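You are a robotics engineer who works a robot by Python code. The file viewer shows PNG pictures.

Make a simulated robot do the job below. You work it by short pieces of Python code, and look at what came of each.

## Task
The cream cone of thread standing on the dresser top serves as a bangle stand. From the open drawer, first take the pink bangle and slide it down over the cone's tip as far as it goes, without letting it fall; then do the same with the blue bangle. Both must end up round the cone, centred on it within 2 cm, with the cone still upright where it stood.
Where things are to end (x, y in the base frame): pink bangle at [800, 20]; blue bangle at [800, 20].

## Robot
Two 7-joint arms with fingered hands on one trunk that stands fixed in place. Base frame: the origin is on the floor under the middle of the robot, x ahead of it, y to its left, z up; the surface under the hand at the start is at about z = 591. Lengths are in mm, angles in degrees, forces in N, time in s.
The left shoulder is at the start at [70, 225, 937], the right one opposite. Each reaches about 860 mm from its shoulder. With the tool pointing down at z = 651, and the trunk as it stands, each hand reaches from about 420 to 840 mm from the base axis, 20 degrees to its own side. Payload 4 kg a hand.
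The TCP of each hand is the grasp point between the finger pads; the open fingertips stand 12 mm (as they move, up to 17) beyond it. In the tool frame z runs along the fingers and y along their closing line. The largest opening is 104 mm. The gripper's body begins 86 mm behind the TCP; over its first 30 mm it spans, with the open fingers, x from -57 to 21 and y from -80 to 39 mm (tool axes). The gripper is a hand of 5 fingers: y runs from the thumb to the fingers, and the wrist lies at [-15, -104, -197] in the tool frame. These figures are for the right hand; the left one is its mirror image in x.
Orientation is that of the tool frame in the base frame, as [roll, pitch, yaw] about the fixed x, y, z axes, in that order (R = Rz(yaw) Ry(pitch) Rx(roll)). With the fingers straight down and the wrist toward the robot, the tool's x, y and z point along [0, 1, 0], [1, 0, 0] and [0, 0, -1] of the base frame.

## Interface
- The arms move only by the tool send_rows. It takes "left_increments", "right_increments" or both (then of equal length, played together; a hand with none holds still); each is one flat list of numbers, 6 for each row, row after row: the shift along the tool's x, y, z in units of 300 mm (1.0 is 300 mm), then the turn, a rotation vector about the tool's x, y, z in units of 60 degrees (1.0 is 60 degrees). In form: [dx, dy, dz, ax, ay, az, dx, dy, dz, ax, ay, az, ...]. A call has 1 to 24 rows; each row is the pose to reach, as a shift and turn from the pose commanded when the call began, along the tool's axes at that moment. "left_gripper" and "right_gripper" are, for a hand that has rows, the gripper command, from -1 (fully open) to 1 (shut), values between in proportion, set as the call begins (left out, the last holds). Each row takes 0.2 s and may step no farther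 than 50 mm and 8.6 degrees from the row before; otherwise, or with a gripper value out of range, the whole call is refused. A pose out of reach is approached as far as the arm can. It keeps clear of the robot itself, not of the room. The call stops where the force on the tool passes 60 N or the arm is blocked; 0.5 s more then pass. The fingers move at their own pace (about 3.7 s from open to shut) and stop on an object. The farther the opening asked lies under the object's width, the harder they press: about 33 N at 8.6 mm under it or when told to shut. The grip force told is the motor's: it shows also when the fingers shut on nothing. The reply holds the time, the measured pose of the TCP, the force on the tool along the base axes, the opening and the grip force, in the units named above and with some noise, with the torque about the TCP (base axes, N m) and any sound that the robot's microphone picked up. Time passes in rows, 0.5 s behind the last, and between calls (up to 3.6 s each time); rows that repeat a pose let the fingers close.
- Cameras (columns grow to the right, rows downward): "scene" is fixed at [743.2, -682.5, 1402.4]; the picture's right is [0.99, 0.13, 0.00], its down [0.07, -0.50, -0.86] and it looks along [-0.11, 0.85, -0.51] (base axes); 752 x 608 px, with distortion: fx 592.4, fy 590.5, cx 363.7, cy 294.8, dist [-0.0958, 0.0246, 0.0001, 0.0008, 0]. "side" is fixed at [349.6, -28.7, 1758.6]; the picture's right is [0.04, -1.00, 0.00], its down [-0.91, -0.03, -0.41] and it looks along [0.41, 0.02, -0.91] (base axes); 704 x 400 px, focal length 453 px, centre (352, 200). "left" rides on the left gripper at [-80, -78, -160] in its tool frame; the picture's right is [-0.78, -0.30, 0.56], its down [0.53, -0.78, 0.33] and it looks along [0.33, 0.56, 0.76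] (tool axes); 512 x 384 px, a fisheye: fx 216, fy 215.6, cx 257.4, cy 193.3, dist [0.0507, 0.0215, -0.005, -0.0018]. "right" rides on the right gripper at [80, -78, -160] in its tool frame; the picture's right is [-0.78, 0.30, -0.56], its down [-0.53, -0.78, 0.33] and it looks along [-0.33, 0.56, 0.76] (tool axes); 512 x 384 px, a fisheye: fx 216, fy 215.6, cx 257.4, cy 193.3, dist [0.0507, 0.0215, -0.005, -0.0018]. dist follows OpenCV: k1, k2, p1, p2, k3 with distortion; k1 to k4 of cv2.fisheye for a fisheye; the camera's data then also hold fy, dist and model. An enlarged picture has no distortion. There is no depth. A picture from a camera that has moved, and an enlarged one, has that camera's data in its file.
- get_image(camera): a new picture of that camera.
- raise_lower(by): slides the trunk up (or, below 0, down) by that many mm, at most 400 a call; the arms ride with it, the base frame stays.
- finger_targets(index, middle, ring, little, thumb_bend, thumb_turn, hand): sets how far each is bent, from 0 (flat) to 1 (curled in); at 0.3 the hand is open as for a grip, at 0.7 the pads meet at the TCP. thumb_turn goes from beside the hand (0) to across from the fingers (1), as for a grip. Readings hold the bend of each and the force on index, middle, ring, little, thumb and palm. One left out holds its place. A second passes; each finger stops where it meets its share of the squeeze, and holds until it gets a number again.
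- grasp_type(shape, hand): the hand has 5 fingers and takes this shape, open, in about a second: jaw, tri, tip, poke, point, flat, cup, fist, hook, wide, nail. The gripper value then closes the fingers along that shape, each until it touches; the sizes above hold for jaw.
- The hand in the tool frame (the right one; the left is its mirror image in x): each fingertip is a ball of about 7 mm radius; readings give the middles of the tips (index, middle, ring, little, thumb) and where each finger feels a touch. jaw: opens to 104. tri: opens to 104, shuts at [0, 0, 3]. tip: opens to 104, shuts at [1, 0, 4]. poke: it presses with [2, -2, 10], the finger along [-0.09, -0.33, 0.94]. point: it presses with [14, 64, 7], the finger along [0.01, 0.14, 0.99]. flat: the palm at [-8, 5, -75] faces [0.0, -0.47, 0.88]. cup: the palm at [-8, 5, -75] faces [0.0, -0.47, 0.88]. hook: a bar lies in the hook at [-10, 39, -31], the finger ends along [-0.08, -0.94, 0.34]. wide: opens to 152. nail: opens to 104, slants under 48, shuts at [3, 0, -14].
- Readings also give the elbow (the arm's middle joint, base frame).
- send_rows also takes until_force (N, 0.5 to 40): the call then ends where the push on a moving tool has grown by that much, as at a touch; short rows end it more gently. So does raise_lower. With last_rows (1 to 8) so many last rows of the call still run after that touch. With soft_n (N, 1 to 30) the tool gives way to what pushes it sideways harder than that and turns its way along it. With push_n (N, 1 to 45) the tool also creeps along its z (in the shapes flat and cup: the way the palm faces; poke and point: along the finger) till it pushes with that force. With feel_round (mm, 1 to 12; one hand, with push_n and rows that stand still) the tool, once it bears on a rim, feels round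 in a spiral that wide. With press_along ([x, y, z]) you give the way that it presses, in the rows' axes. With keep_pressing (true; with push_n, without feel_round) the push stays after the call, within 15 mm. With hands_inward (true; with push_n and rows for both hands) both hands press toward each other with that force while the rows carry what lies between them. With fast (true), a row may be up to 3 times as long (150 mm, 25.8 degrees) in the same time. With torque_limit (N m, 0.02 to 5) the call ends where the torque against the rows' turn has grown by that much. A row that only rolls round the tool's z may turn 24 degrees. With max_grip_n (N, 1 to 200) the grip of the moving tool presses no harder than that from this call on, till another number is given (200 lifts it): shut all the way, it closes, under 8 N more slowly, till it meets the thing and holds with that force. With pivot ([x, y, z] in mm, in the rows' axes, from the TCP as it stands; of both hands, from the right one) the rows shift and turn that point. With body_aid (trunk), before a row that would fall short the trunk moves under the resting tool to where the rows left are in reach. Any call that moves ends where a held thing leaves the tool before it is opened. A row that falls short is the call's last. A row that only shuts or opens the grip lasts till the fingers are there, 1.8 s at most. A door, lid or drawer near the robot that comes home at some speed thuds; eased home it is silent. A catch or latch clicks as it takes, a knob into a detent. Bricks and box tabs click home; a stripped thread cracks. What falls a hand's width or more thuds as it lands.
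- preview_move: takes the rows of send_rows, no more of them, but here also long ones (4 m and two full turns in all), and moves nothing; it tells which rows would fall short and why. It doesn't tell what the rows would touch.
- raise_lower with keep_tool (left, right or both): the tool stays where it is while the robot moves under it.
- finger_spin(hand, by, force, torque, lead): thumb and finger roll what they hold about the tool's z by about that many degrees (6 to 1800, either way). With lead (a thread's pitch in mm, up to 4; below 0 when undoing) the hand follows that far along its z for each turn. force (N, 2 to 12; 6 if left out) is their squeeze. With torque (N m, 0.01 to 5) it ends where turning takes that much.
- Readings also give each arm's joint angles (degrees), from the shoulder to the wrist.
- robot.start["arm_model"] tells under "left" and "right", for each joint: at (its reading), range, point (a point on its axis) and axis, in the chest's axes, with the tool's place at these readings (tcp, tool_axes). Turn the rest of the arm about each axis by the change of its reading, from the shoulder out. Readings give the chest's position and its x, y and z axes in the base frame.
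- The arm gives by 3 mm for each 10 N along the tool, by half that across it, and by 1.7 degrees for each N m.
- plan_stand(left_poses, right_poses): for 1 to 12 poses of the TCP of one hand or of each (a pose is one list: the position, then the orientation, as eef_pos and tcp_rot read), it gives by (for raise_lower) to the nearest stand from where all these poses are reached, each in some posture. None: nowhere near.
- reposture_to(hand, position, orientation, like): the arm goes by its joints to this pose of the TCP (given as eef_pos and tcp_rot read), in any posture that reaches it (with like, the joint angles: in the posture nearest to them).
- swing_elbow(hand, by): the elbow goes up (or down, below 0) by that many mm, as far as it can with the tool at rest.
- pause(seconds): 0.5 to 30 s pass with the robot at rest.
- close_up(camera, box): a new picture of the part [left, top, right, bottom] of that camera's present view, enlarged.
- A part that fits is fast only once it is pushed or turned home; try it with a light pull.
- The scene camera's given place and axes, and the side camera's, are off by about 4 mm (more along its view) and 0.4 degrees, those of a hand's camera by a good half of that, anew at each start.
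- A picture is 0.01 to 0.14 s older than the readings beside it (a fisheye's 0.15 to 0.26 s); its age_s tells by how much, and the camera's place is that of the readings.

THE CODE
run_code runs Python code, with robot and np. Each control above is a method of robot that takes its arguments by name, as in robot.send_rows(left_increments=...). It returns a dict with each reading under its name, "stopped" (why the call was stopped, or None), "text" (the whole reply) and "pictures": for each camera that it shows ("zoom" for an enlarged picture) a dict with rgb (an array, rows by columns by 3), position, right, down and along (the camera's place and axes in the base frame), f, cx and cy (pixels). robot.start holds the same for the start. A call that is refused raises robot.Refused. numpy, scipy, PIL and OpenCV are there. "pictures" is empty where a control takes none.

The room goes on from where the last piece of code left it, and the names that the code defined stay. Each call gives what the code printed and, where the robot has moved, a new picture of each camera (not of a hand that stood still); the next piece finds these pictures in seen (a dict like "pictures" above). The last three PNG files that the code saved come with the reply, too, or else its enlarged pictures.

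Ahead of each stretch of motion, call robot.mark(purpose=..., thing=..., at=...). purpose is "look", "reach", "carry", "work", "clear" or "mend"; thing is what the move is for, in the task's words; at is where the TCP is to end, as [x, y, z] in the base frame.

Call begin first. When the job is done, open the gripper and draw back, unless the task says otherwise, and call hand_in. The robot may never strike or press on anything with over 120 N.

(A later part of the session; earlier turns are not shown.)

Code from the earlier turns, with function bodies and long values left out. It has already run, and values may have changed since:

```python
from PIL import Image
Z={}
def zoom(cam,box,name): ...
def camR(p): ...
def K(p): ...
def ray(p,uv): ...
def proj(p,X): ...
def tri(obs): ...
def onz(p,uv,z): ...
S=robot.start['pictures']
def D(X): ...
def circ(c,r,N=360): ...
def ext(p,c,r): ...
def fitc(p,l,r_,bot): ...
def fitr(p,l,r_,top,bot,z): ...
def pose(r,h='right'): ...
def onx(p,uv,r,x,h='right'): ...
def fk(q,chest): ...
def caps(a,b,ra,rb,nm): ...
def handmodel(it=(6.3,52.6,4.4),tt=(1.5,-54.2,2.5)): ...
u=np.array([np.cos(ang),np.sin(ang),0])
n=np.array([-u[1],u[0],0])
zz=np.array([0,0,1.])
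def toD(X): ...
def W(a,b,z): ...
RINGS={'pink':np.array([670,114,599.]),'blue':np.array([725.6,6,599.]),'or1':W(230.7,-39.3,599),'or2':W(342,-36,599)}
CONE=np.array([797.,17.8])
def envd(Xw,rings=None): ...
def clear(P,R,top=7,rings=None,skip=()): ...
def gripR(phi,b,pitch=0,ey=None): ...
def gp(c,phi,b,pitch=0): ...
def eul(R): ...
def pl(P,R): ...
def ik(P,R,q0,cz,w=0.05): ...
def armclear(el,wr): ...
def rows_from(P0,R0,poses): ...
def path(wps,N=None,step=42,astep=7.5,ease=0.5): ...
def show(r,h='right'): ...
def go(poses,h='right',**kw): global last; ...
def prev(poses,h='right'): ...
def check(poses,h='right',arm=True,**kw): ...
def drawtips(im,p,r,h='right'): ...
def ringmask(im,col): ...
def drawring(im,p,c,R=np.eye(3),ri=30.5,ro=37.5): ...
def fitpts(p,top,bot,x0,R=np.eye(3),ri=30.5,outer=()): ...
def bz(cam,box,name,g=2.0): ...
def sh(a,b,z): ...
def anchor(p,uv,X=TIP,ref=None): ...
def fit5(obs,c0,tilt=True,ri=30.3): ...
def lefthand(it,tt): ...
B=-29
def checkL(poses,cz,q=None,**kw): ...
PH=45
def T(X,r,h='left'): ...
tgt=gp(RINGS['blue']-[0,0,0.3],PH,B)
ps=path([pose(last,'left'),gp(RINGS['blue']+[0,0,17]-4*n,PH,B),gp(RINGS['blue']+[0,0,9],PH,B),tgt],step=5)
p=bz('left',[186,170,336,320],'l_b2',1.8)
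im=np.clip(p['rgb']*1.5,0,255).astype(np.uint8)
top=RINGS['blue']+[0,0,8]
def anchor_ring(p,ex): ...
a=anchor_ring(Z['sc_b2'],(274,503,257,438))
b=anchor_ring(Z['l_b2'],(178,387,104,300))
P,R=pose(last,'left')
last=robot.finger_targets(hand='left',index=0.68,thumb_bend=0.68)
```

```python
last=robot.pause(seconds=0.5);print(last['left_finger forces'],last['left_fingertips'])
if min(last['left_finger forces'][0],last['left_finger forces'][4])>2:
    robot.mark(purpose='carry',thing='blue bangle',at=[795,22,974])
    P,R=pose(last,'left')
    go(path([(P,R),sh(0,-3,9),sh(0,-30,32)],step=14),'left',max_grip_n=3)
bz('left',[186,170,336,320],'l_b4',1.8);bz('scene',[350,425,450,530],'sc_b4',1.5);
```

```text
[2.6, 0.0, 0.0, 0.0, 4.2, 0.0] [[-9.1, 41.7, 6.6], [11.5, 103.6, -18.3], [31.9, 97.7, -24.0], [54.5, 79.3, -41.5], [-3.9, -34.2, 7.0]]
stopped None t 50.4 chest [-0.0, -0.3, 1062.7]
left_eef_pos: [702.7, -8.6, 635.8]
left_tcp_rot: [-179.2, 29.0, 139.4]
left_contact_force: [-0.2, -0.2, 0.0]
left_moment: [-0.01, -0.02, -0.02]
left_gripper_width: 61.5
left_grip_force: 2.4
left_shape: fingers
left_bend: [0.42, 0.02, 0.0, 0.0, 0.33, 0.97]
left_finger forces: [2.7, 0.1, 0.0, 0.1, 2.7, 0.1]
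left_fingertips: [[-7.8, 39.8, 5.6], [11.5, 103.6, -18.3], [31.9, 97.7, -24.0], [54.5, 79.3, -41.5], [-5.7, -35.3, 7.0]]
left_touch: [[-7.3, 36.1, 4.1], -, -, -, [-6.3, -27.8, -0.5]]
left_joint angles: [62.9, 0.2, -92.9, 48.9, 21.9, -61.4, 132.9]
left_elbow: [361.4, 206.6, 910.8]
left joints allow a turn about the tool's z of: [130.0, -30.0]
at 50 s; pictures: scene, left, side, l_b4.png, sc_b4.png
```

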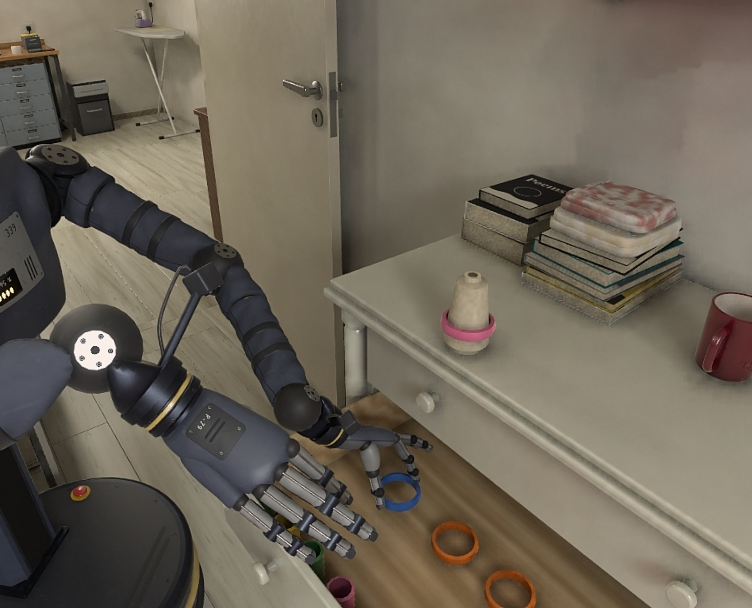

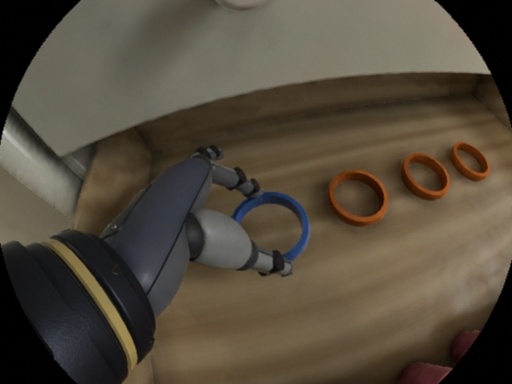

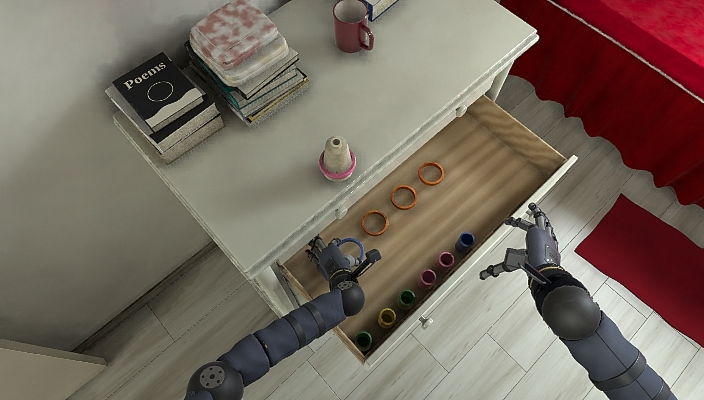

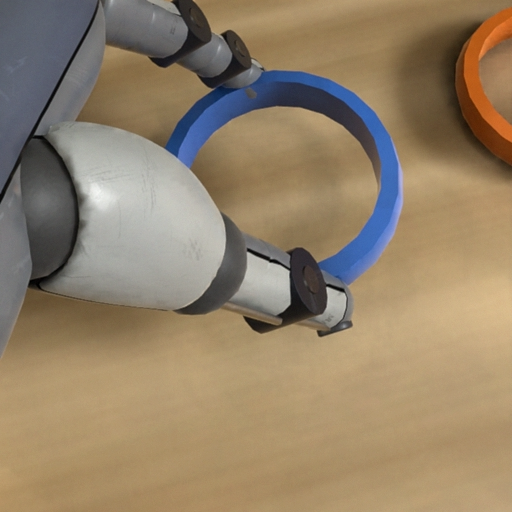

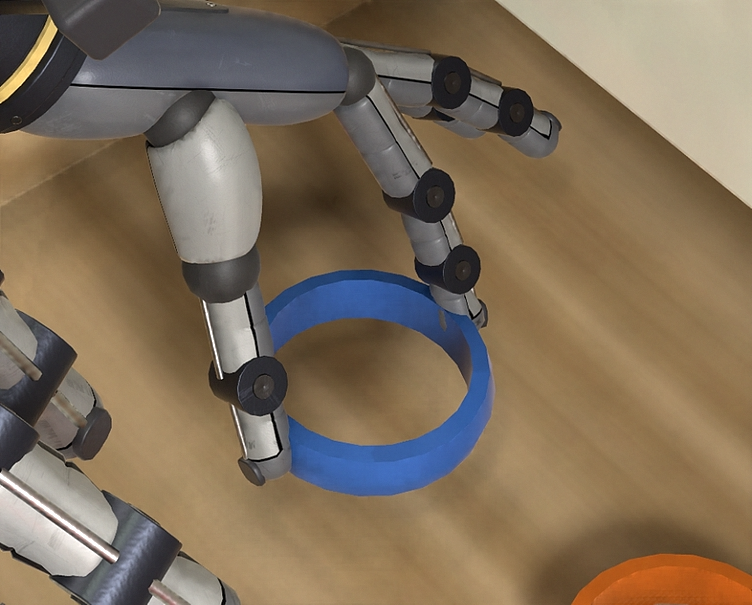

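```python
P,R=pose(last,'left')
obs=[(Z['l_b4'],'top',[(194,122),(232,92),(281,82),(329,95),(367,127),(383,171),(377,207),(350,244)]),(Z['l_b4'],'bot',[(202,143),(233,118),(280,106),(325,117),(360,147)]),(Z['l_b4'],'sil',[(403,184),(393,234),(360,276),(284,70),(185,113)])]
c,t,e=fit5(obs,P+R@[-3,5,6]);print(c,t,e,T(c,last))
C0=T(c,last);HM,HN=lefthand(last['left_fingertips'][0],last['left_fingertips'][4])
for nm,dy in (('thenar',7),('thumb',9)):
    m=(HN==nm)&(HM[:,2]<-15);HM[m,1]+=dy*np.clip((HM[m,2]+90)/35,0,1.3)
cu,cn,_=toD(c)[0]
wp=[(P,R),gp(W(cu,-122,685),PH,B),gp(W(108,-165,765),43,B),gp(W(88,-182,890),39,B),gp(W(95,-155,1005),36,B),gp(W(125,-75,1062),35,B),gp([*CONE,1053],35,B)]
ps=path(wp,step=38);checkL(ps,1062,rings=['pink','or1']);prev(ps,'left')
```

```text
[711.2 -12.  631.6] [2.  1.7] [-0.3 -0.1  0.1  0.4  0.1 -0.2 -0.   0.2 -0.2 -0.1 -0.3 -0.1 -0.  -0.4
 -0.   0.   0.3  0.3  0.   0. ] [-5.5  3.1  7.8]
[120. -76. 642.] [(29.3, 'rail', 'middle'), (33.0, 'upfront', 'middle'), (44.8, 'floor', 'thumb')] [ 63.   1. -93.  53.  22. -65. 134.] 0 (71.0, 'wall') RH 198
[ 121. -103.  664.] [(32.3, 'upfront', 'middle'), (34.4, 'rail', 'middle'), (55.3, 'wall', 'palm')] [ 65.   1. -92.  60.  22. -72. 136.] 0 (78.0, 'front') RH 166
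[ 119. -127.  691.] [(33.5, 'upfront', 'middle'), (42.9, 'rail', 'middle'), (62.2, 'wall', 'little')] [ 66.   1. -92.  67.  23. -78. 137.] 0 (94.0, 'front') RH 138
[ 115. -147.  721.] [(43.4, 'upfront', 'middle'), (54.3, 'knob', 'middle'), (61.4, 'rail', 'middle')] [ 68.   2. -91.  73.  24. -83. 137.] 0 (103.0, 'mould') RH 116
[ 110. -162.  753.] [(45.6, 'knob', 'middle'), (58.0, 'upfront', 'middle'), (73.2, 'front', 'thumb')] [ 71.   3. -89.  78.  26. -87. 136.] 0 (108.0, 'mould') RH 104
[ 103. -170.  788.] [(48.1, 'knob', 'middle'), (65.6, 'upfront', 'middle'), (68.5, 'mould', 'middle')] [ 73.   4. -87.  84.  28. -91. 135.] 0 (113.0, 'mould') RH 107
[  96. -176.  822.] [(50.2, 'mould', 'middle'), (56.1, 'knob', 'middle'), (71.5, 'upfront', 'middle')] [ 76.   5. -85.  88.  31. -95. 134.] 0 (121.0, 'mould') RH 119
[  91. -181.  857.] [(37.6, 'mould', 'middle'), (57.8, 'top', 'middle'), (72.1, 'knob', 'middle')] [ 79.   6. -83.  91.  34. -98. 132.] 0 (131.0, 'mould') RH 109
[  88. -182.  893.] [(37.1, 'mould', 'middle'), (50.1, 'top', 'middle'), (77.2, 'upfront', 'middle')] [  82.    6.  -80.   93.   36. -100.  130.] 0 (143.0, 'mould') RH 94
[  88. -178.  929.] [(47.8, 'mould', 'middle'), (51.3, 'top', 'middle'), (86.2, 'upfront', 'middle')] [  85.    7.  -78.   92.   39. -101.  127.] 0 (157.0, 'mould') RH 87
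[  91. -170.  964.] [(67.5, 'top', 'middle'), (72.2, 'mould', 'middle'), (82.2, 'pink', 'middle')] [  88.    7.  -75.   91.   42. -101.  123.] 0 (171.0, 'top') RH 90
[  94. -159.  998.] [(82.7, 'pink', 'middle'), (83.6, 'cone', 'middle'), (91.4, 'top', 'ring')] [  91.    7.  -73.   88.   44. -101.  119.] 0 (185.0, 'top') RH 102
[ 101. -139. 1027.] [(69.1, 'cone', 'middle'), (88.7, 'pink', 'middle'), (114.3, 'top', 'ring')] [ 94.   7. -71.  83.  46. -99. 114.] 0 (198.0, 'top') RH 122
[ 111. -113. 1049.] [(57.6, 'cone', 'middle'), (97.1, 'pink', 'middle'), (132.9, 'top', 'little')] [ 96.   7. -70.  76.  47. -97. 109.] 0 (208.0, 'top') RH 147
[ 123.  -82. 1061.] [(51.8, 'cone', 'middle'), (102.1, 'pink', 'index'), (143.5, 'top', 'index')] [ 98.   6. -69.  69.  48. -93. 103.] 0 (213.0, 'top') RH 173
[ 135.  -48. 1062.] [(36.4, 'cone', 'index'), (96.3, 'pink', 'index'), (142.3, 'top', 'index')] [ 98.   5. -69.  60.  48. -88.  98.] 0 (211.0, 'top') RH 197
[ 147.  -14. 1059.] [(25.0, 'cone', 'index'), (96.6, 'pink', 'index'), (140.0, 'top', 'index')] [ 98.   3. -69.  50.  48. -82.  92.] 0 (209.0, 'top') RH 221
[ 155.   11. 1055.] [(24.8, 'cone', 'index'), (89.3, 'pink', 'thumb'), (134.7, 'top', 'thumb')] [ 99.   1. -69.  41.  48. -78.  87.] 0 (200.0, 'cone') RH 237
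[ 159.   21. 1053.] [(29.1, 'cone', 'index'), (86.3, 'pink', 'thumb'), (132.3, 'top', 'thumb')] [ 99.  -1. -69.  37.  49. -76.  85.] 0 (193.0, 'cone') RH 243
every row is in reach
left fingertips at the last pose, as now bent (base frame): [[827.0, 42.0, 1054.0], [858.0, 104.0, 1065.0], [840.0, 117.0, 1060.0], [808.0, 126.0, 1065.0], [768.0, -5.0, 1054.0]]
at 50 s; pictures: scene, side
```

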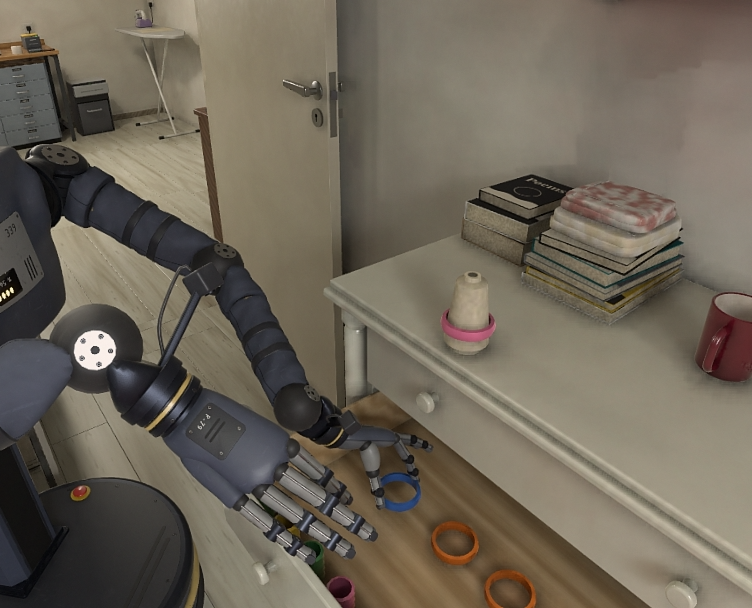

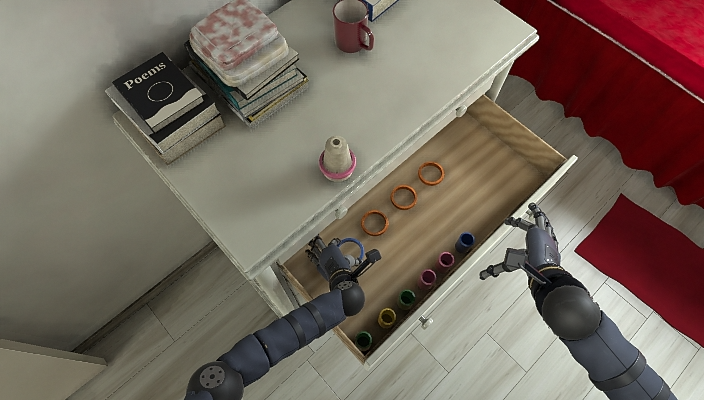

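```python
go(ps,'left');print(ps[-1][0])
bz('left',[186,170,336,320],'l_c1',1.2);bz('scene',[410,200,540,360],'sc_c7',1.2);bz('side',[295,105,385,190],'si_c7',1.2);
```

```text
stopped None t 54.7 chest [0.1, -0.3, 1063.2]
left_eef_pos: [789.3, 24.0, 1057.1]
left_tcp_rot: [-178.8, 28.9, 129.8]
left_contact_force: [-0.1, -0.9, 0.8]
left_moment: [-0.01, 0.04, -0.01]
left_gripper_width: 61.5
left_grip_force: 2.4
left_shape: fingers
left_bend: [0.42, 0.02, 0.0, 0.0, 0.33, 0.97]
left_finger forces: [2.5, 0.0, 0.1, 0.0, 2.4, 0.1]
left_fingertips: [[-7.8, 39.8, 5.6], [11.5, 103.6, -18.3], [31.9, 97.7, -24.0], [54.5, 79.3, -41.5], [-5.7, -35.3, 7.0]]
left_touch: [[-7.3, 35.9, 4.0], -, -, -, [-6.0, -27.0, 0.2]]
left_joint angles: [98.6, -0.8, -66.6, 36.5, 46.7, -76.4, 84.0]
left_elbow: [392.3, 200.7, 1120.0]
left joints allow a turn about the tool's z of: [90.0, -10.0]
[ 789.22518345   22.55028908 1057.20558929]
at 55 s; pictures: scene, left, side, l_c1.png, sc_c7.png, si_c7.png
```

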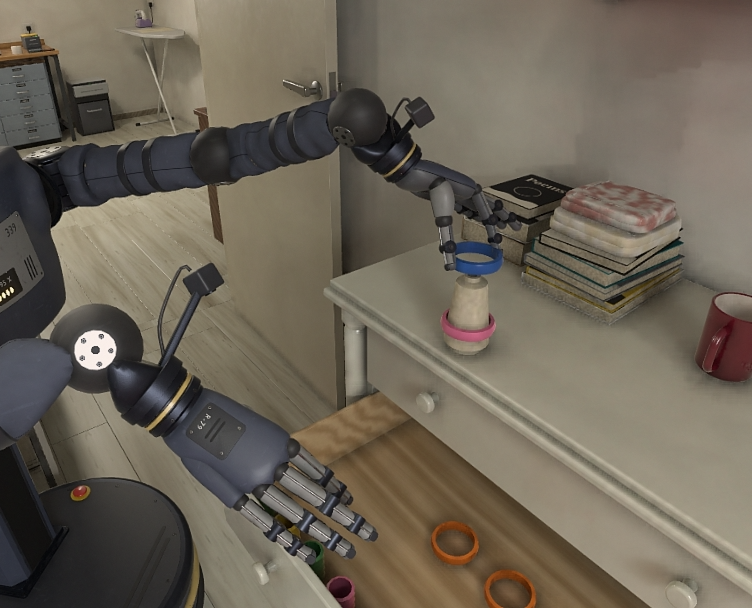

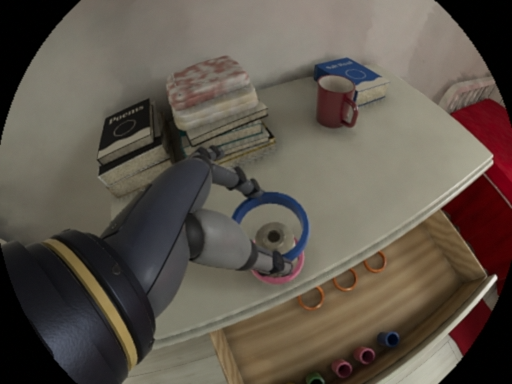

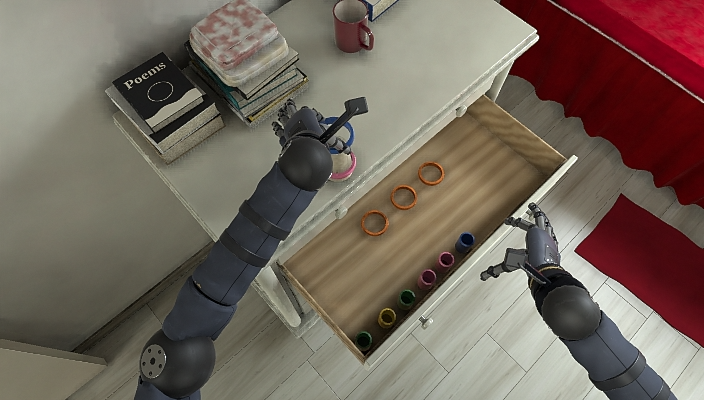

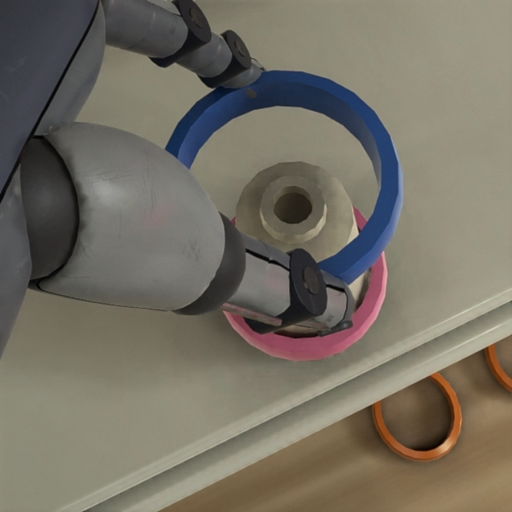

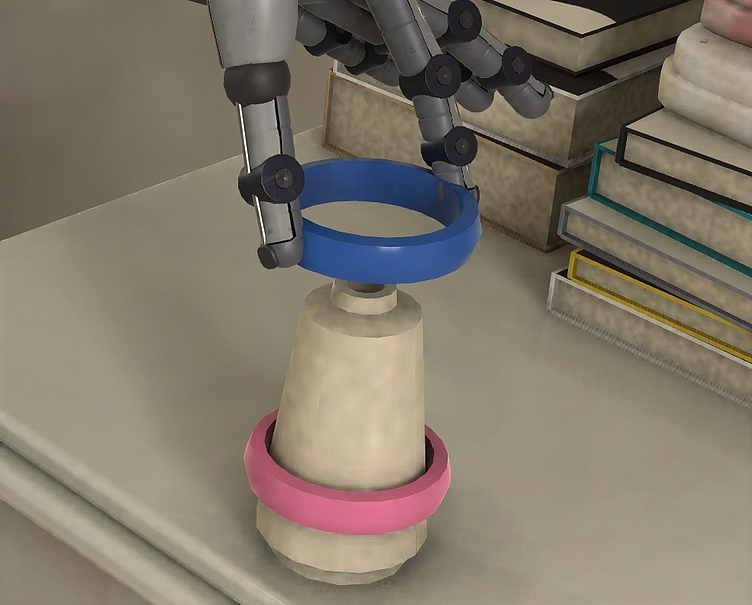

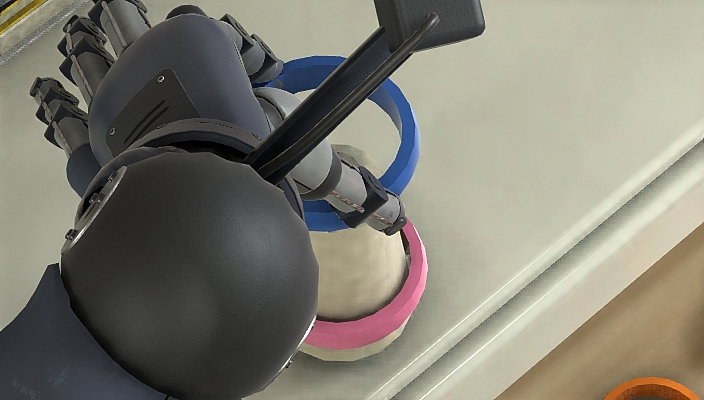

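```python
pl_=anchor(Z['l_c1'],(293,205));psn=anchor(Z['sc_c7'],(387,100),ref=Z['sc_c6']);psi=anchor(Z['si_c7'],(331,98),ref=Z['si_c6'])
obs=[(pl_,'top',[(194,122),(232,92),(281,82),(329,95),(367,127),(383,171),(377,207),(350,244)]),(pl_,'bot',[(202,143),(233,118),(280,106),(325,117),(360,147)]),(pl_,'sil',[(403,184),(393,234),(360,276),(284,70),(185,113)]),
(psn,'sil',[(482,221),(470,255),(430,278),(380,284),(330,277),(360,158)]),(psn,'top',[(385,237),(330,229),(440,228),(464,205)]),(psn,'bot',[(360,201),(420,213)]),
(psi,'sil',[(420,143),(320,56),(409,179),(325,231)]),(psi,'top',[(402,133),(320,65)])]
c,t,e=fit5(obs,np.array([*CONE,1053]));print(c,t,e,T(c,last))
a=anchor(Z['sc_c6'],(387,100));b=anchor(Z['si_c6'],(331,98))
cp,tp,e=fit5([(a,'sil',[(225,332),(503,357),(380,435),(300,423),(450,422),(245,387),(485,399)]),(a,'top',[(254,310),(480,333),(375,378),(300,360),(440,369)]),(b,'sil',[(230,211),(443,211),(335,309),(270,291),(400,291)]),(b,'top',[(248,203),(423,200),(335,277)])],np.array([*CONE,953]));print('pink',cp,tp,e)
X,e=tri([(Z['l_c1'],(205,262)),(Z['sc_c7'],(257,80))]);print('tMCP',T(X,last),e)
```

```text
off [-2.1  3.1 -0.2]
off [ 0.2 -0.1 -0.2]
off [0.9 0.1 0.6]
[ 796.1   20.7 1053.8] [-0.5  1.2] [-0.5  0.1  0.7  1.3  0.7 -0.4 -0.9 -1.2 -0.9 -0.2  0.3  0.9  1.1 -0.1
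 -0.6 -1.1  0.9 -0.  -2.2 -0.8  1.   0.7  0.6  1.2 -0.1 -0.3  0.1 -1.5
  0.1 -0.4  0.2 -0.1  0.9  0.5  0.4 -0.7 -0.   0. ] [-4.4  3.2  6.2]
off [ 0.2 -0.1 -0.2]
off [0.9 0.1 0.6]
pink [797.5  18.3 952.6] [-1.1 -0.5] [-1.1 -1.2  0.6  0.1  0.6  0.2 -0.4 -0.3 -1.  -0.3  0.1 -0.4 -0.8 -0.9
  0.3 -1.  -0.6 -0.5 -0.6 -0.2 -0.  -0. ]
tMCP [-10.1 -33.8 -49.8] [0.5, 0.5]
at 55 s; pictures: none, as the robot has not moved
```

```python
c,t,e=fit5(obs[3:],np.array([*CONE,1053]));print(c,t,e,T(c,last))
P,R=pose(last,'left');C0=T(c,last);d=np.r_[CONE-c[:2],0]
assert np.linalg.norm(d)<6
ps=path([(P,R),(P+d-[0,0,16],R),(P+d-[0,0,c[2]-992],R)],step=13)
go(ps,'left');print(ps[-1][0])
bz('left',[186,150,336,300],'l_c2',1.2);bz('scene',[410,240,540,370],'sc_c8',1.2);bz('side',[295,115,385,195],'si_c8',1.2);
```

```text
[ 797.2   21.1 1053.5] [-1.4 -0.2] [-1.   0.3  0.8  0.3  0.4  0.5 -0.5 -0.5 -0.1 -0.5 -0.6 -0.1 -0.2  1.
  0.2 -0.  -0.2  0.3 -0.  -0. ] [-4.6  4.4  6.6]
stopped None t 56.6 chest [0.5, -0.0, 1062.0]
left_eef_pos: [789.9, 19.1, 995.0]
left_tcp_rot: [-178.8, 29.0, 129.9]
left_contact_force: [0.5, -0.6, -0.1]
left_moment: [-0.01, 0.02, 0.0]
left_gripper_width: 61.5
left_grip_force: 2.1
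left_shape: fingers
left_bend: [0.42, 0.02, 0.0, 0.0, 0.33, 0.97]
left_finger forces: [2.4, 0.0, 0.1, 0.0, 2.4, 0.0]
left_fingertips: [[-7.8, 39.8, 5.6], [11.5, 103.6, -18.3], [31.9, 97.7, -24.0], [54.5, 79.3, -41.5], [-5.7, -35.3, 7.0]]
left_touch: [[-7.4, 35.8, 3.2], -, -, -, [-5.9, -27.8, 0.6]]
left_joint angles: [92.5, 2.1, -70.4, 43.4, 45.0, -73.5, 89.9]
left_elbow: [401.3, 218.3, 1083.1]
left joints allow a turn about the tool's z of: [100.0, -20.0]
[789.1  20.7 995.6]
at 57 s; pictures: scene, left, side, l_c2.png, sc_c8.png, si_c8.png
```

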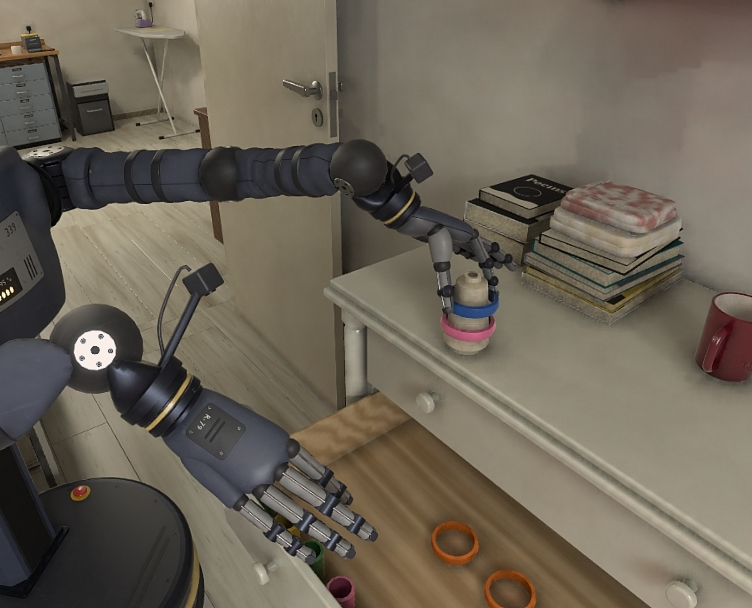

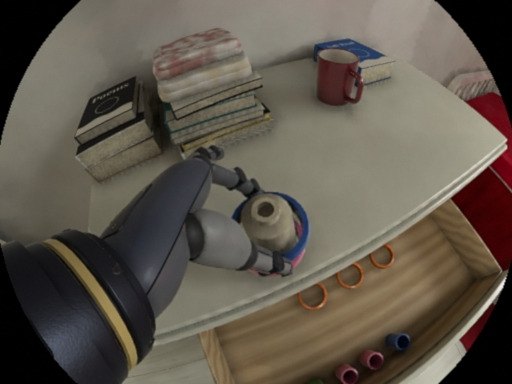

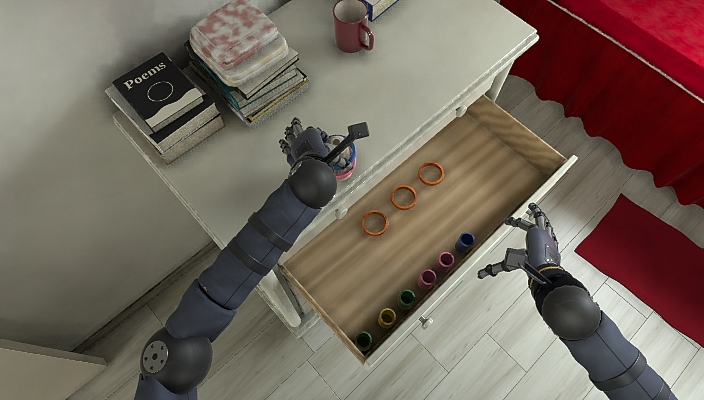

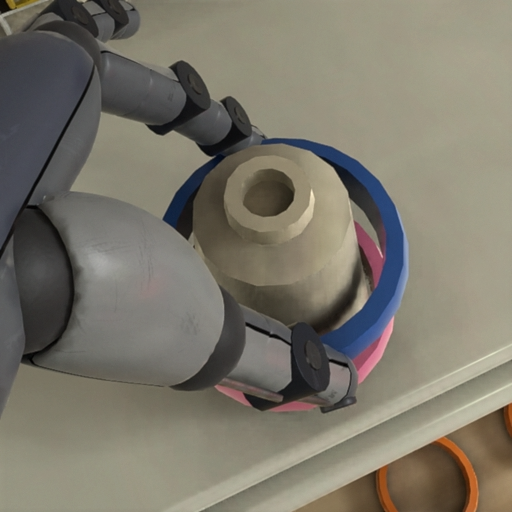

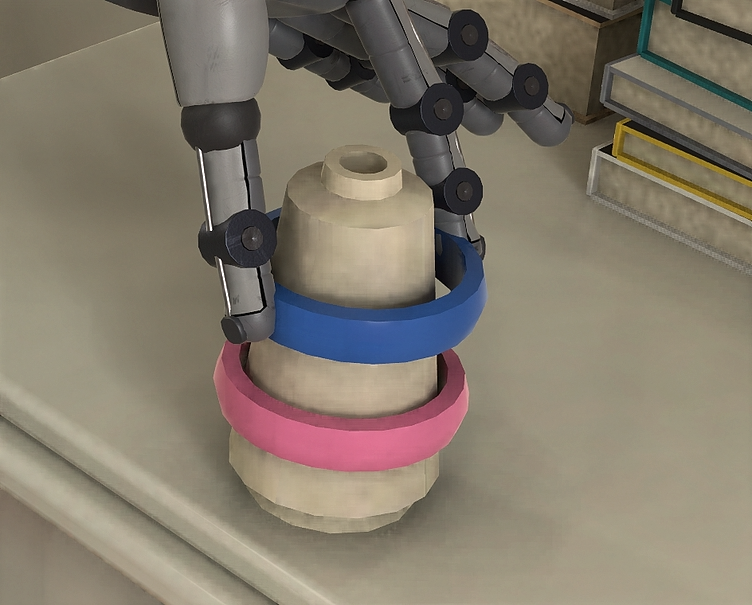

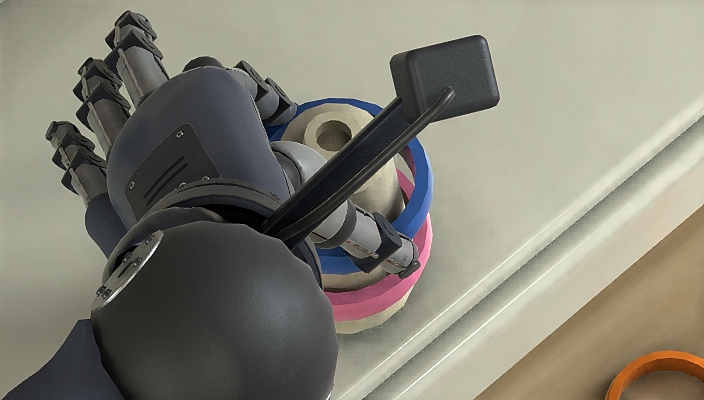

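```python
pl_=anchor(Z['l_c2'],(267,193));psn=anchor(Z['sc_c8'],(387,100),ref=Z['sc_c6']);psi=anchor(Z['si_c8'],(331,98),ref=Z['si_c6'])
obs=[(pl_,'top',[(329,163),(367,195),(388,240),(381,276),(354,314)]),(pl_,'sil',[(409,252),(398,303),(365,345),(290,138),(184,184)]),
(psn,'sil',[(487,293),(474,329),(440,354),(380,364),(310,355)]),(psn,'top',[(375,310),(315,301),(440,296),(467,265)]),
(psi,'sil',[(434,184),(338,98),(424,222),(335,275)]),(psi,'top',[(415,178)])]
c,t,e=fit5(obs,np.array([*CONE,992]));print(c,t,e,T(c,last))
P,R=pose(last,'left');C0=T(c,last);d=np.r_[CONE+[0.2,0.2]-c[:2],0];assert np.linalg.norm(d)<4.5
robot.mark(purpose='work',thing='blue bangle',at=[789,21,972])
go([(P+d*min(1,dz/8)-[0,0,dz],R) for dz in (4,8,12,15,18,20,22,23.5,25,26.5,28,29.5)],'left',until_force=2)
P,R=pose(last,'left');print('ring',P+R@C0)
bz('left',[176,140,336,300],'l_c3',1.2);bz('scene',[410,255,530,375],'sc_c9',1.2);
```

```text
off [0.2 2.4 0.7]
off [ 0.2 -0.1 -0.2]
off [0.9 0.1 0.6]
[798.9  17.2 990. ] [-2.3  0.1] [ 0.8  0.9 -0.8 -0.4 -0.1 -0.3  0.2  0.5  0.1 -0.4 -0.6 -0.2  0.4  0.6
  0.7 -0.5 -0.5  0.2 -0.8 -0.3  0.4 -0.2 -0.3  0.  -0.   0. ] [-3.9  5.8  7.8]
stopped stopped in row 10 (left hand): the force on the tool changed by as much as was asked; the commanded pose now lies on the row's line, as far along as the tool got t 59.0 chest [0.3, 0.1, 1062.0]
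left_eef_pos: [788.5, 20.7, 971.7]
left_tcp_rot: [-178.8, 29.0, 129.9]
left_contact_force: [-0.8, 0.1, 1.2]
left_moment: [0.02, -0.02, -0.01]
left_gripper_width: 61.5
left_grip_force: 2.5
left_shape: fingers
left_bend: [0.42, 0.02, 0.0, 0.0, 0.33, 0.97]
left_finger forces: [2.5, 0.0, 0.0, 0.1, 2.2, 0.0]
left_fingertips: [[-7.8, 39.8, 5.6], [11.5, 103.6, -18.3], [31.9, 97.7, -24.0], [54.5, 79.3, -41.5], [-5.7, -35.3, 7.0]]
left_touch: [[-7.5, 35.9, 3.2], -, -, -, [-6.2, -28.1, 1.6]]
left_joint angles: [90.0, 3.4, -70.7, 46.5, 43.5, -73.0, 91.9]
left_elbow: [403.9, 228.2, 1070.1]
left joints allow a turn about the tool's z of: [100.0, -20.0]
stopped in row 10 (left hand): the force on the tool changed by as much as was asked; the commanded pose now lies on the row's line, as far along as the tool got
ring [797.47415349  18.75241023 966.6639834 ]
at 59 s; pictures: scene, left, side, l_c3.png, sc_c9.png
```

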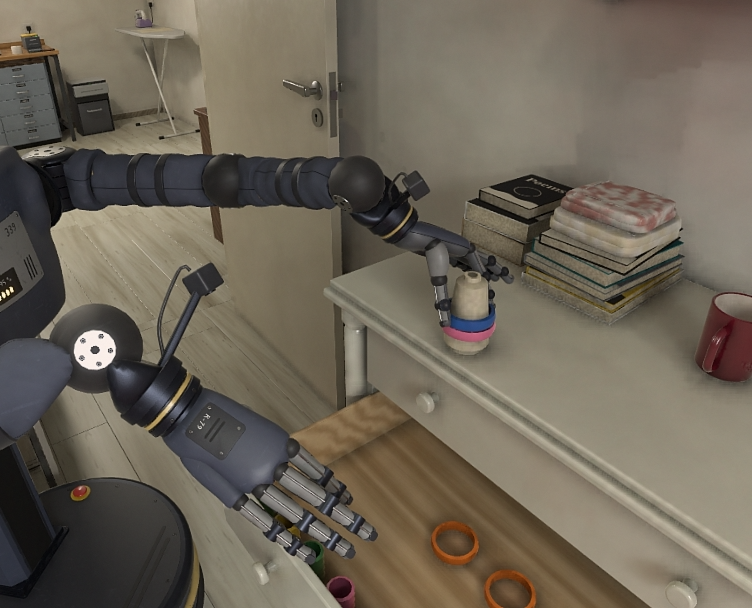

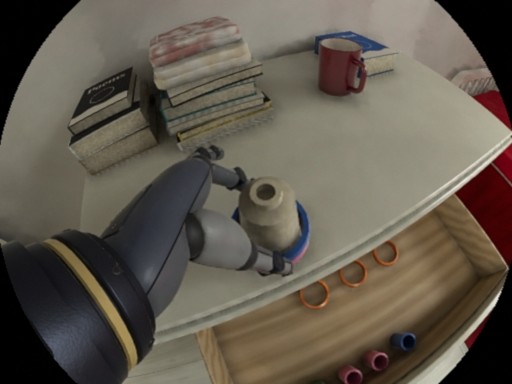

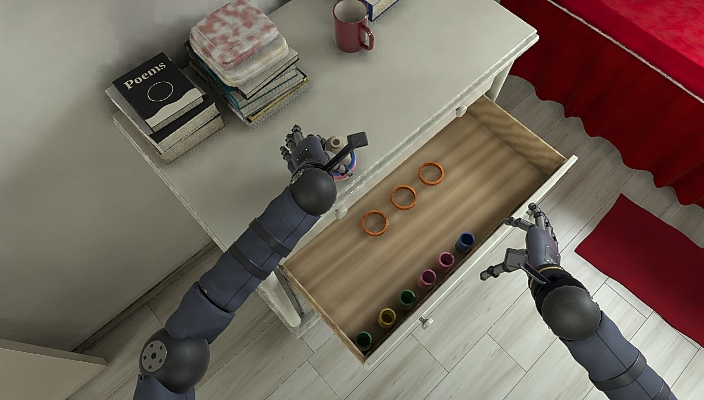

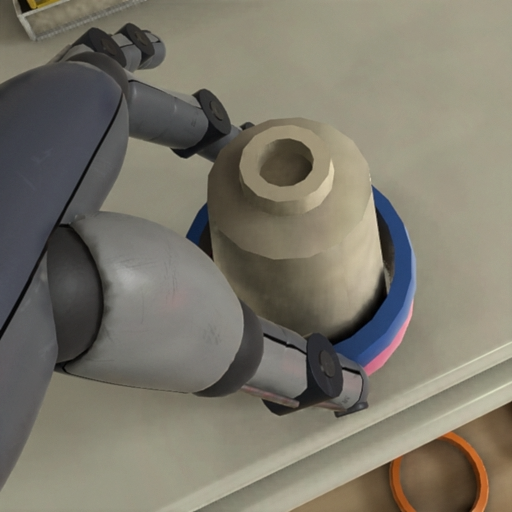

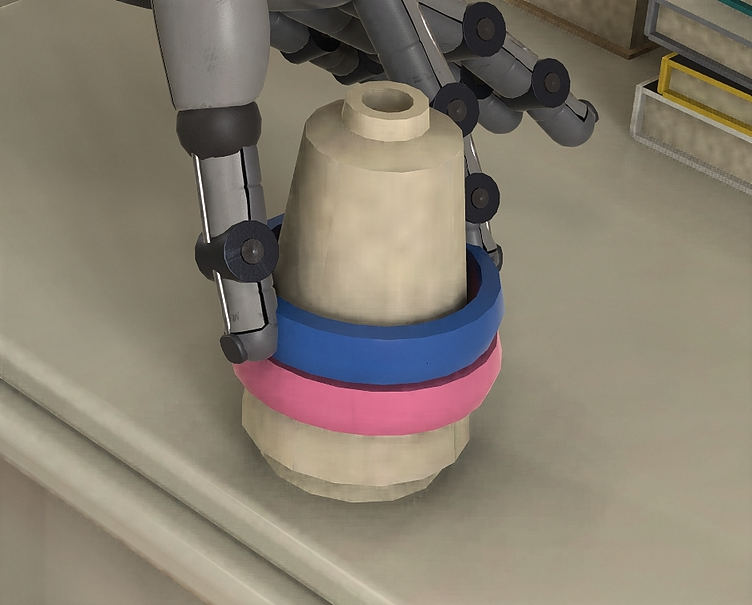

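```python
robot.mark(purpose='clear',thing='blue bangle',at=[630,210,1080])
last=robot.finger_targets(hand='left',index=0.22,thumb_bend=0.28);show(last,'left')
bz('scene',[410,255,530,375],'sc_c10',1.2);
```

```text
stopped None t 60.3 chest [0.5, -0.0, 1062.0]
left_eef_pos: [789.5, 20.6, 973.0]
left_tcp_rot: [-178.8, 29.0, 129.9]
left_contact_force: [0.9, 0.4, 0.0]
left_mean force: [-0.06, 0.13, 0.18]
left_moment: [-0.01, -0.01, 0.0]
left_gripper_width: 83.8
left_grip_force: 0.0
left_shape: fingers
left_bend: [0.36, 0.02, 0.0, 0.0, 0.32, 0.98]
left_finger forces: [0.0, 0.0, 0.1, 0.0, 0.1, 0.0]
left_fingertips: [[-6.1, 49.0, 6.4], [11.5, 103.6, -18.3], [31.9, 97.7, -24.0], [55.0, 79.3, -41.3], [-1.1, -49.3, 3.4]]
left_joint angles: [90.0, 3.6, -70.7, 46.6, 43.5, -73.0, 91.8]
left_elbow: [400.1, 225.8, 1069.3]
at 60 s; pictures: scene, left, side, sc_c10.png
```

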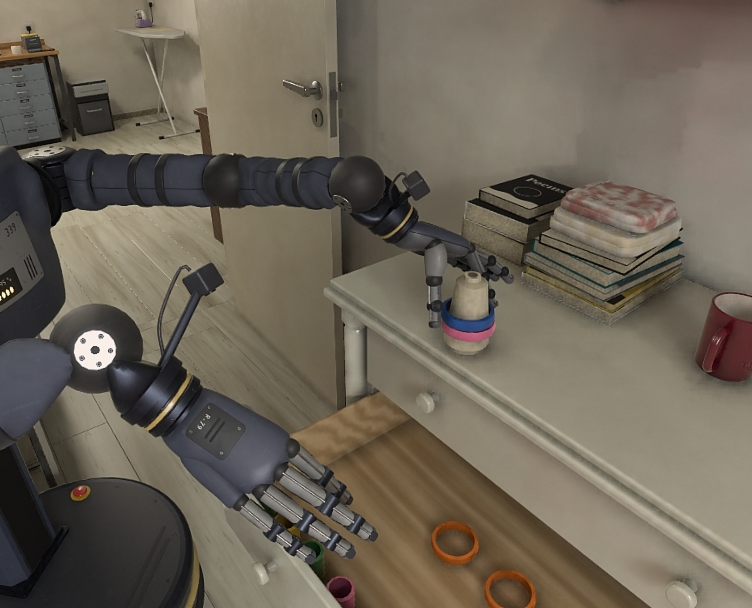

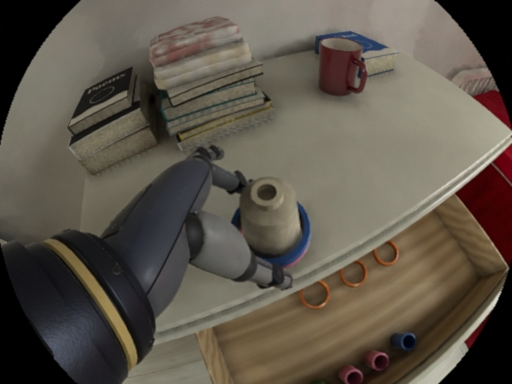

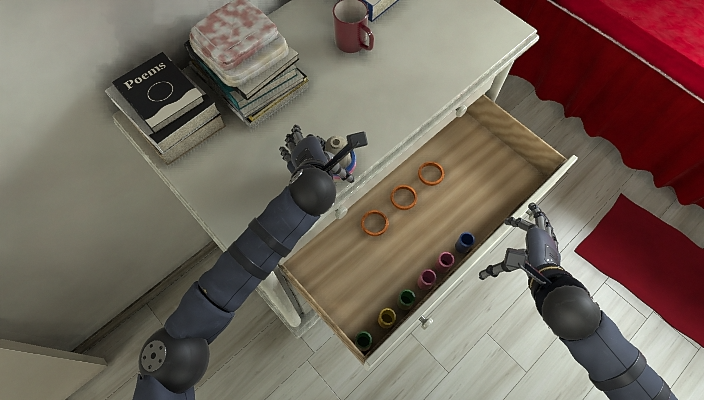

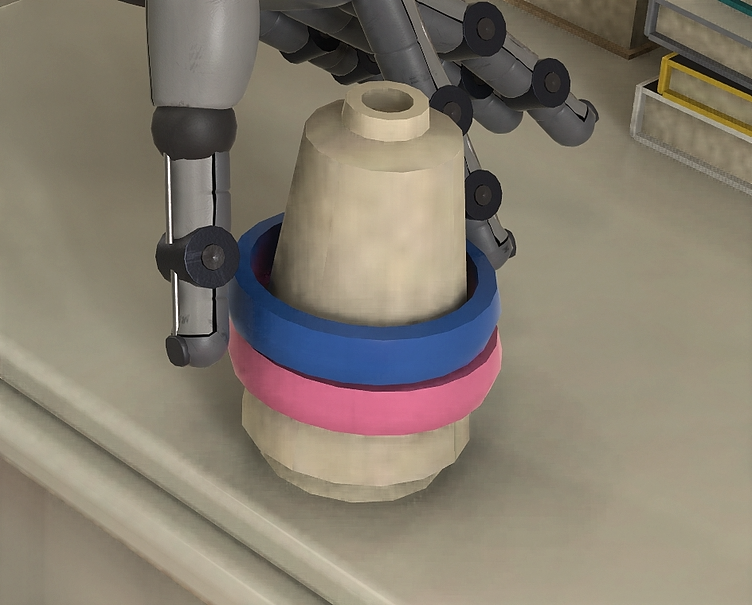

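```python
P,R=pose(last,'left');HM,HN=lefthand(last['left_fingertips'][0],last['left_fingertips'][4]);RINGS['blue']=np.array([*CONE,968])
lat=np.array([np.cos(np.radians(125)),np.sin(np.radians(125)),0]);fw=np.array([np.cos(np.radians(35)),np.sin(np.radians(35)),0])
wp=[(P,R),(P+16*lat+2*fw+22*zz,R),(P+70*lat+58*zz,R),(np.array([620,195,1075.]),R)]
ps=path(wp[:3],step=24,ease=0.5,N=6)[:4];ps=ps+path([ps[-1],wp[2],wp[3]],step=42,ease=0.8)
print([clear(*p,1)[0] for p in ps])
go(ps,'left')
bz('scene',[410,255,530,375],'sc_f1',1.2);bz('side',[300,125,380,195],'si_f1',1.2)
a=robot.get_image(camera='side')['pictures']['side']['rgb'];Image.fromarray(np.vstack([S['side']['rgb'],a])).save('cmp.png')
```

```text
[(2.1, 'blue', 'index'), (15.4, 'blue', 'index'), (29.3, 'cone', 'index'), (41.5, 'cone', 'index'), (60.7, 'cone', 'index'), (88.0, 'cone', 'index'), (117.2, 'cone', 'index'), (136.5, 'top', 'index'), (143.5, 'top', 'index'), (147.9, 'top', 'index'), (149.5, 'top', 'index')]
stopped None t 63.0 chest [1.0, -0.0, 1065.4]
left_eef_pos: [618.2, 195.0, 1073.0]
left_tcp_rot: [-178.8, 29.0, 129.9]
left_contact_force: [0.5, -0.4, 0.2]
left_moment: [-0.05, 0.02, 0.02]
left_gripper_width: 106.6
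left_grip_force: 0.0
left_shape: fingers
left_bend: [0.29, 0.02, 0.0, 0.0, 0.28, 1.0]
left_finger forces: [0.0, 0.0, 0.0, 0.0, 0.1, 0.0]
left_fingertips: [[-6.9, 61.0, 2.3], [11.5, 103.6, -18.3], [31.9, 97.7, -24.0], [55.0, 79.3, -41.3], [0.1, -61.6, 1.0]]
left_joint angles: [91.0, 43.0, -59.3, 101.3, 56.9, -96.9, 96.2]
left_elbow: [324.8, 436.5, 1079.4]
left joints allow a turn about the tool's z of: [180.0, -110.0]
at 63 s; pictures: scene, left, side, sc_f1.png, si_f1.png, cmp.png
```

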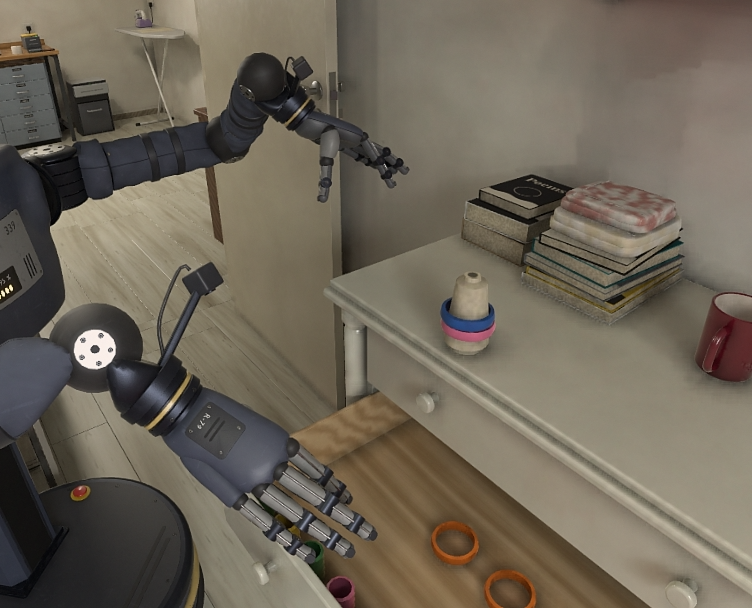

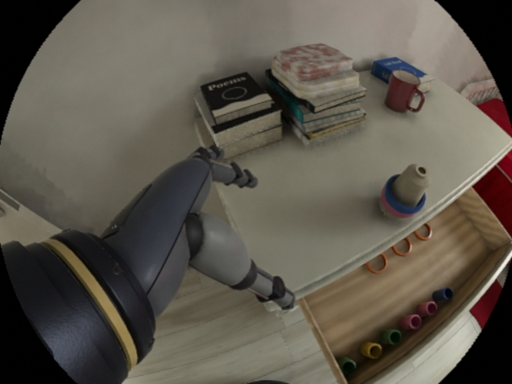

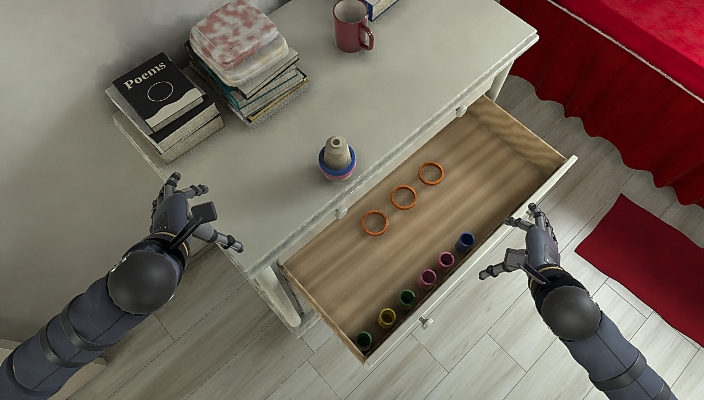

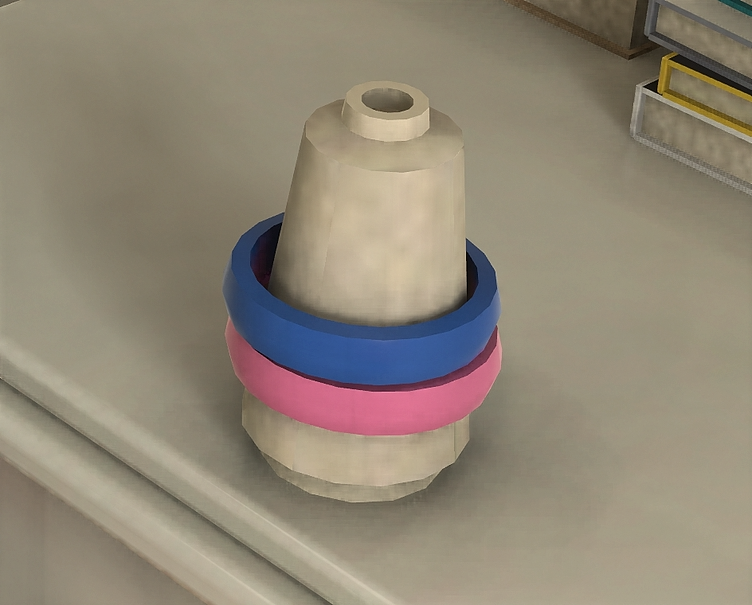

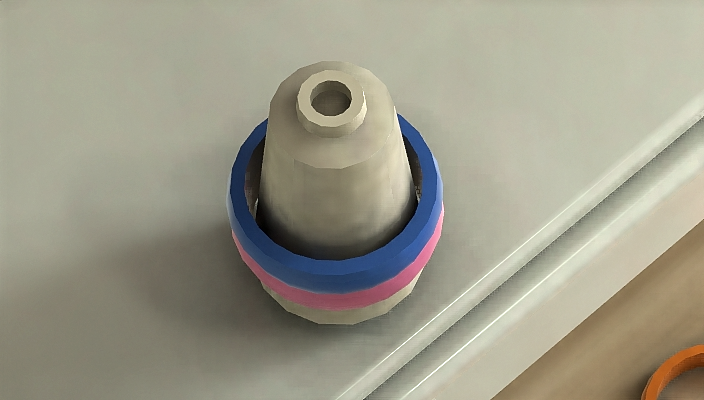

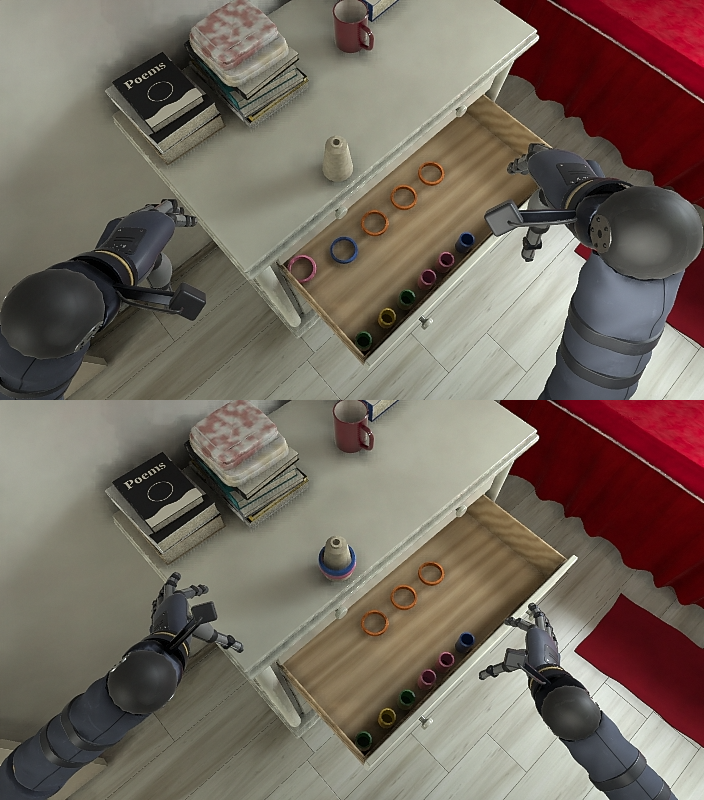

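```python
print('cone',tri([(Z['sc_f1'],(387,100)),(Z['si_f1'],(331,98))]))
a=anchor(Z['sc_f1'],(387,100));b=anchor(Z['si_f1'],(331,98))
print('blue',fit5([(a,'sil',[(223,282),(501,305),(375,385),(300,374),(450,371),(240,332),(485,347)]),(a,'top',[(250,256),(479,282),(375,326),(300,311),(440,317)]),(b,'sil',[(226,196),(443,196),(335,293),(270,277),(400,273)]),(b,'top',[(244,185),(423,182),(333,261)])],np.array([*CONE,968]))[:2])
print('pink',fit5([(a,'sil',[(225,335),(503,357),(380,435),(300,423),(450,422),(245,387),(485,399)]),(b,'sil',[(444,213),(335,309),(270,291),(400,291)])],np.array([*CONE,953]),tilt=False)[:2])
```

```text
cone (array([ 796.4,   17.8, 1029.3]), [0.5, 0.5])
off [ 0.2 -0.1 -0.2]
off [0.9 0.1 0.6]
blue (array([795.5,  18.5, 969. ]), array([-0.6, -0.7]))
pink (array([797.2,  17.8, 953.6]), array([-0., -0.]))
at 63 s; pictures: none, as the robot has not moved
```

Request:
hand_in()

```text
Handed in.
```

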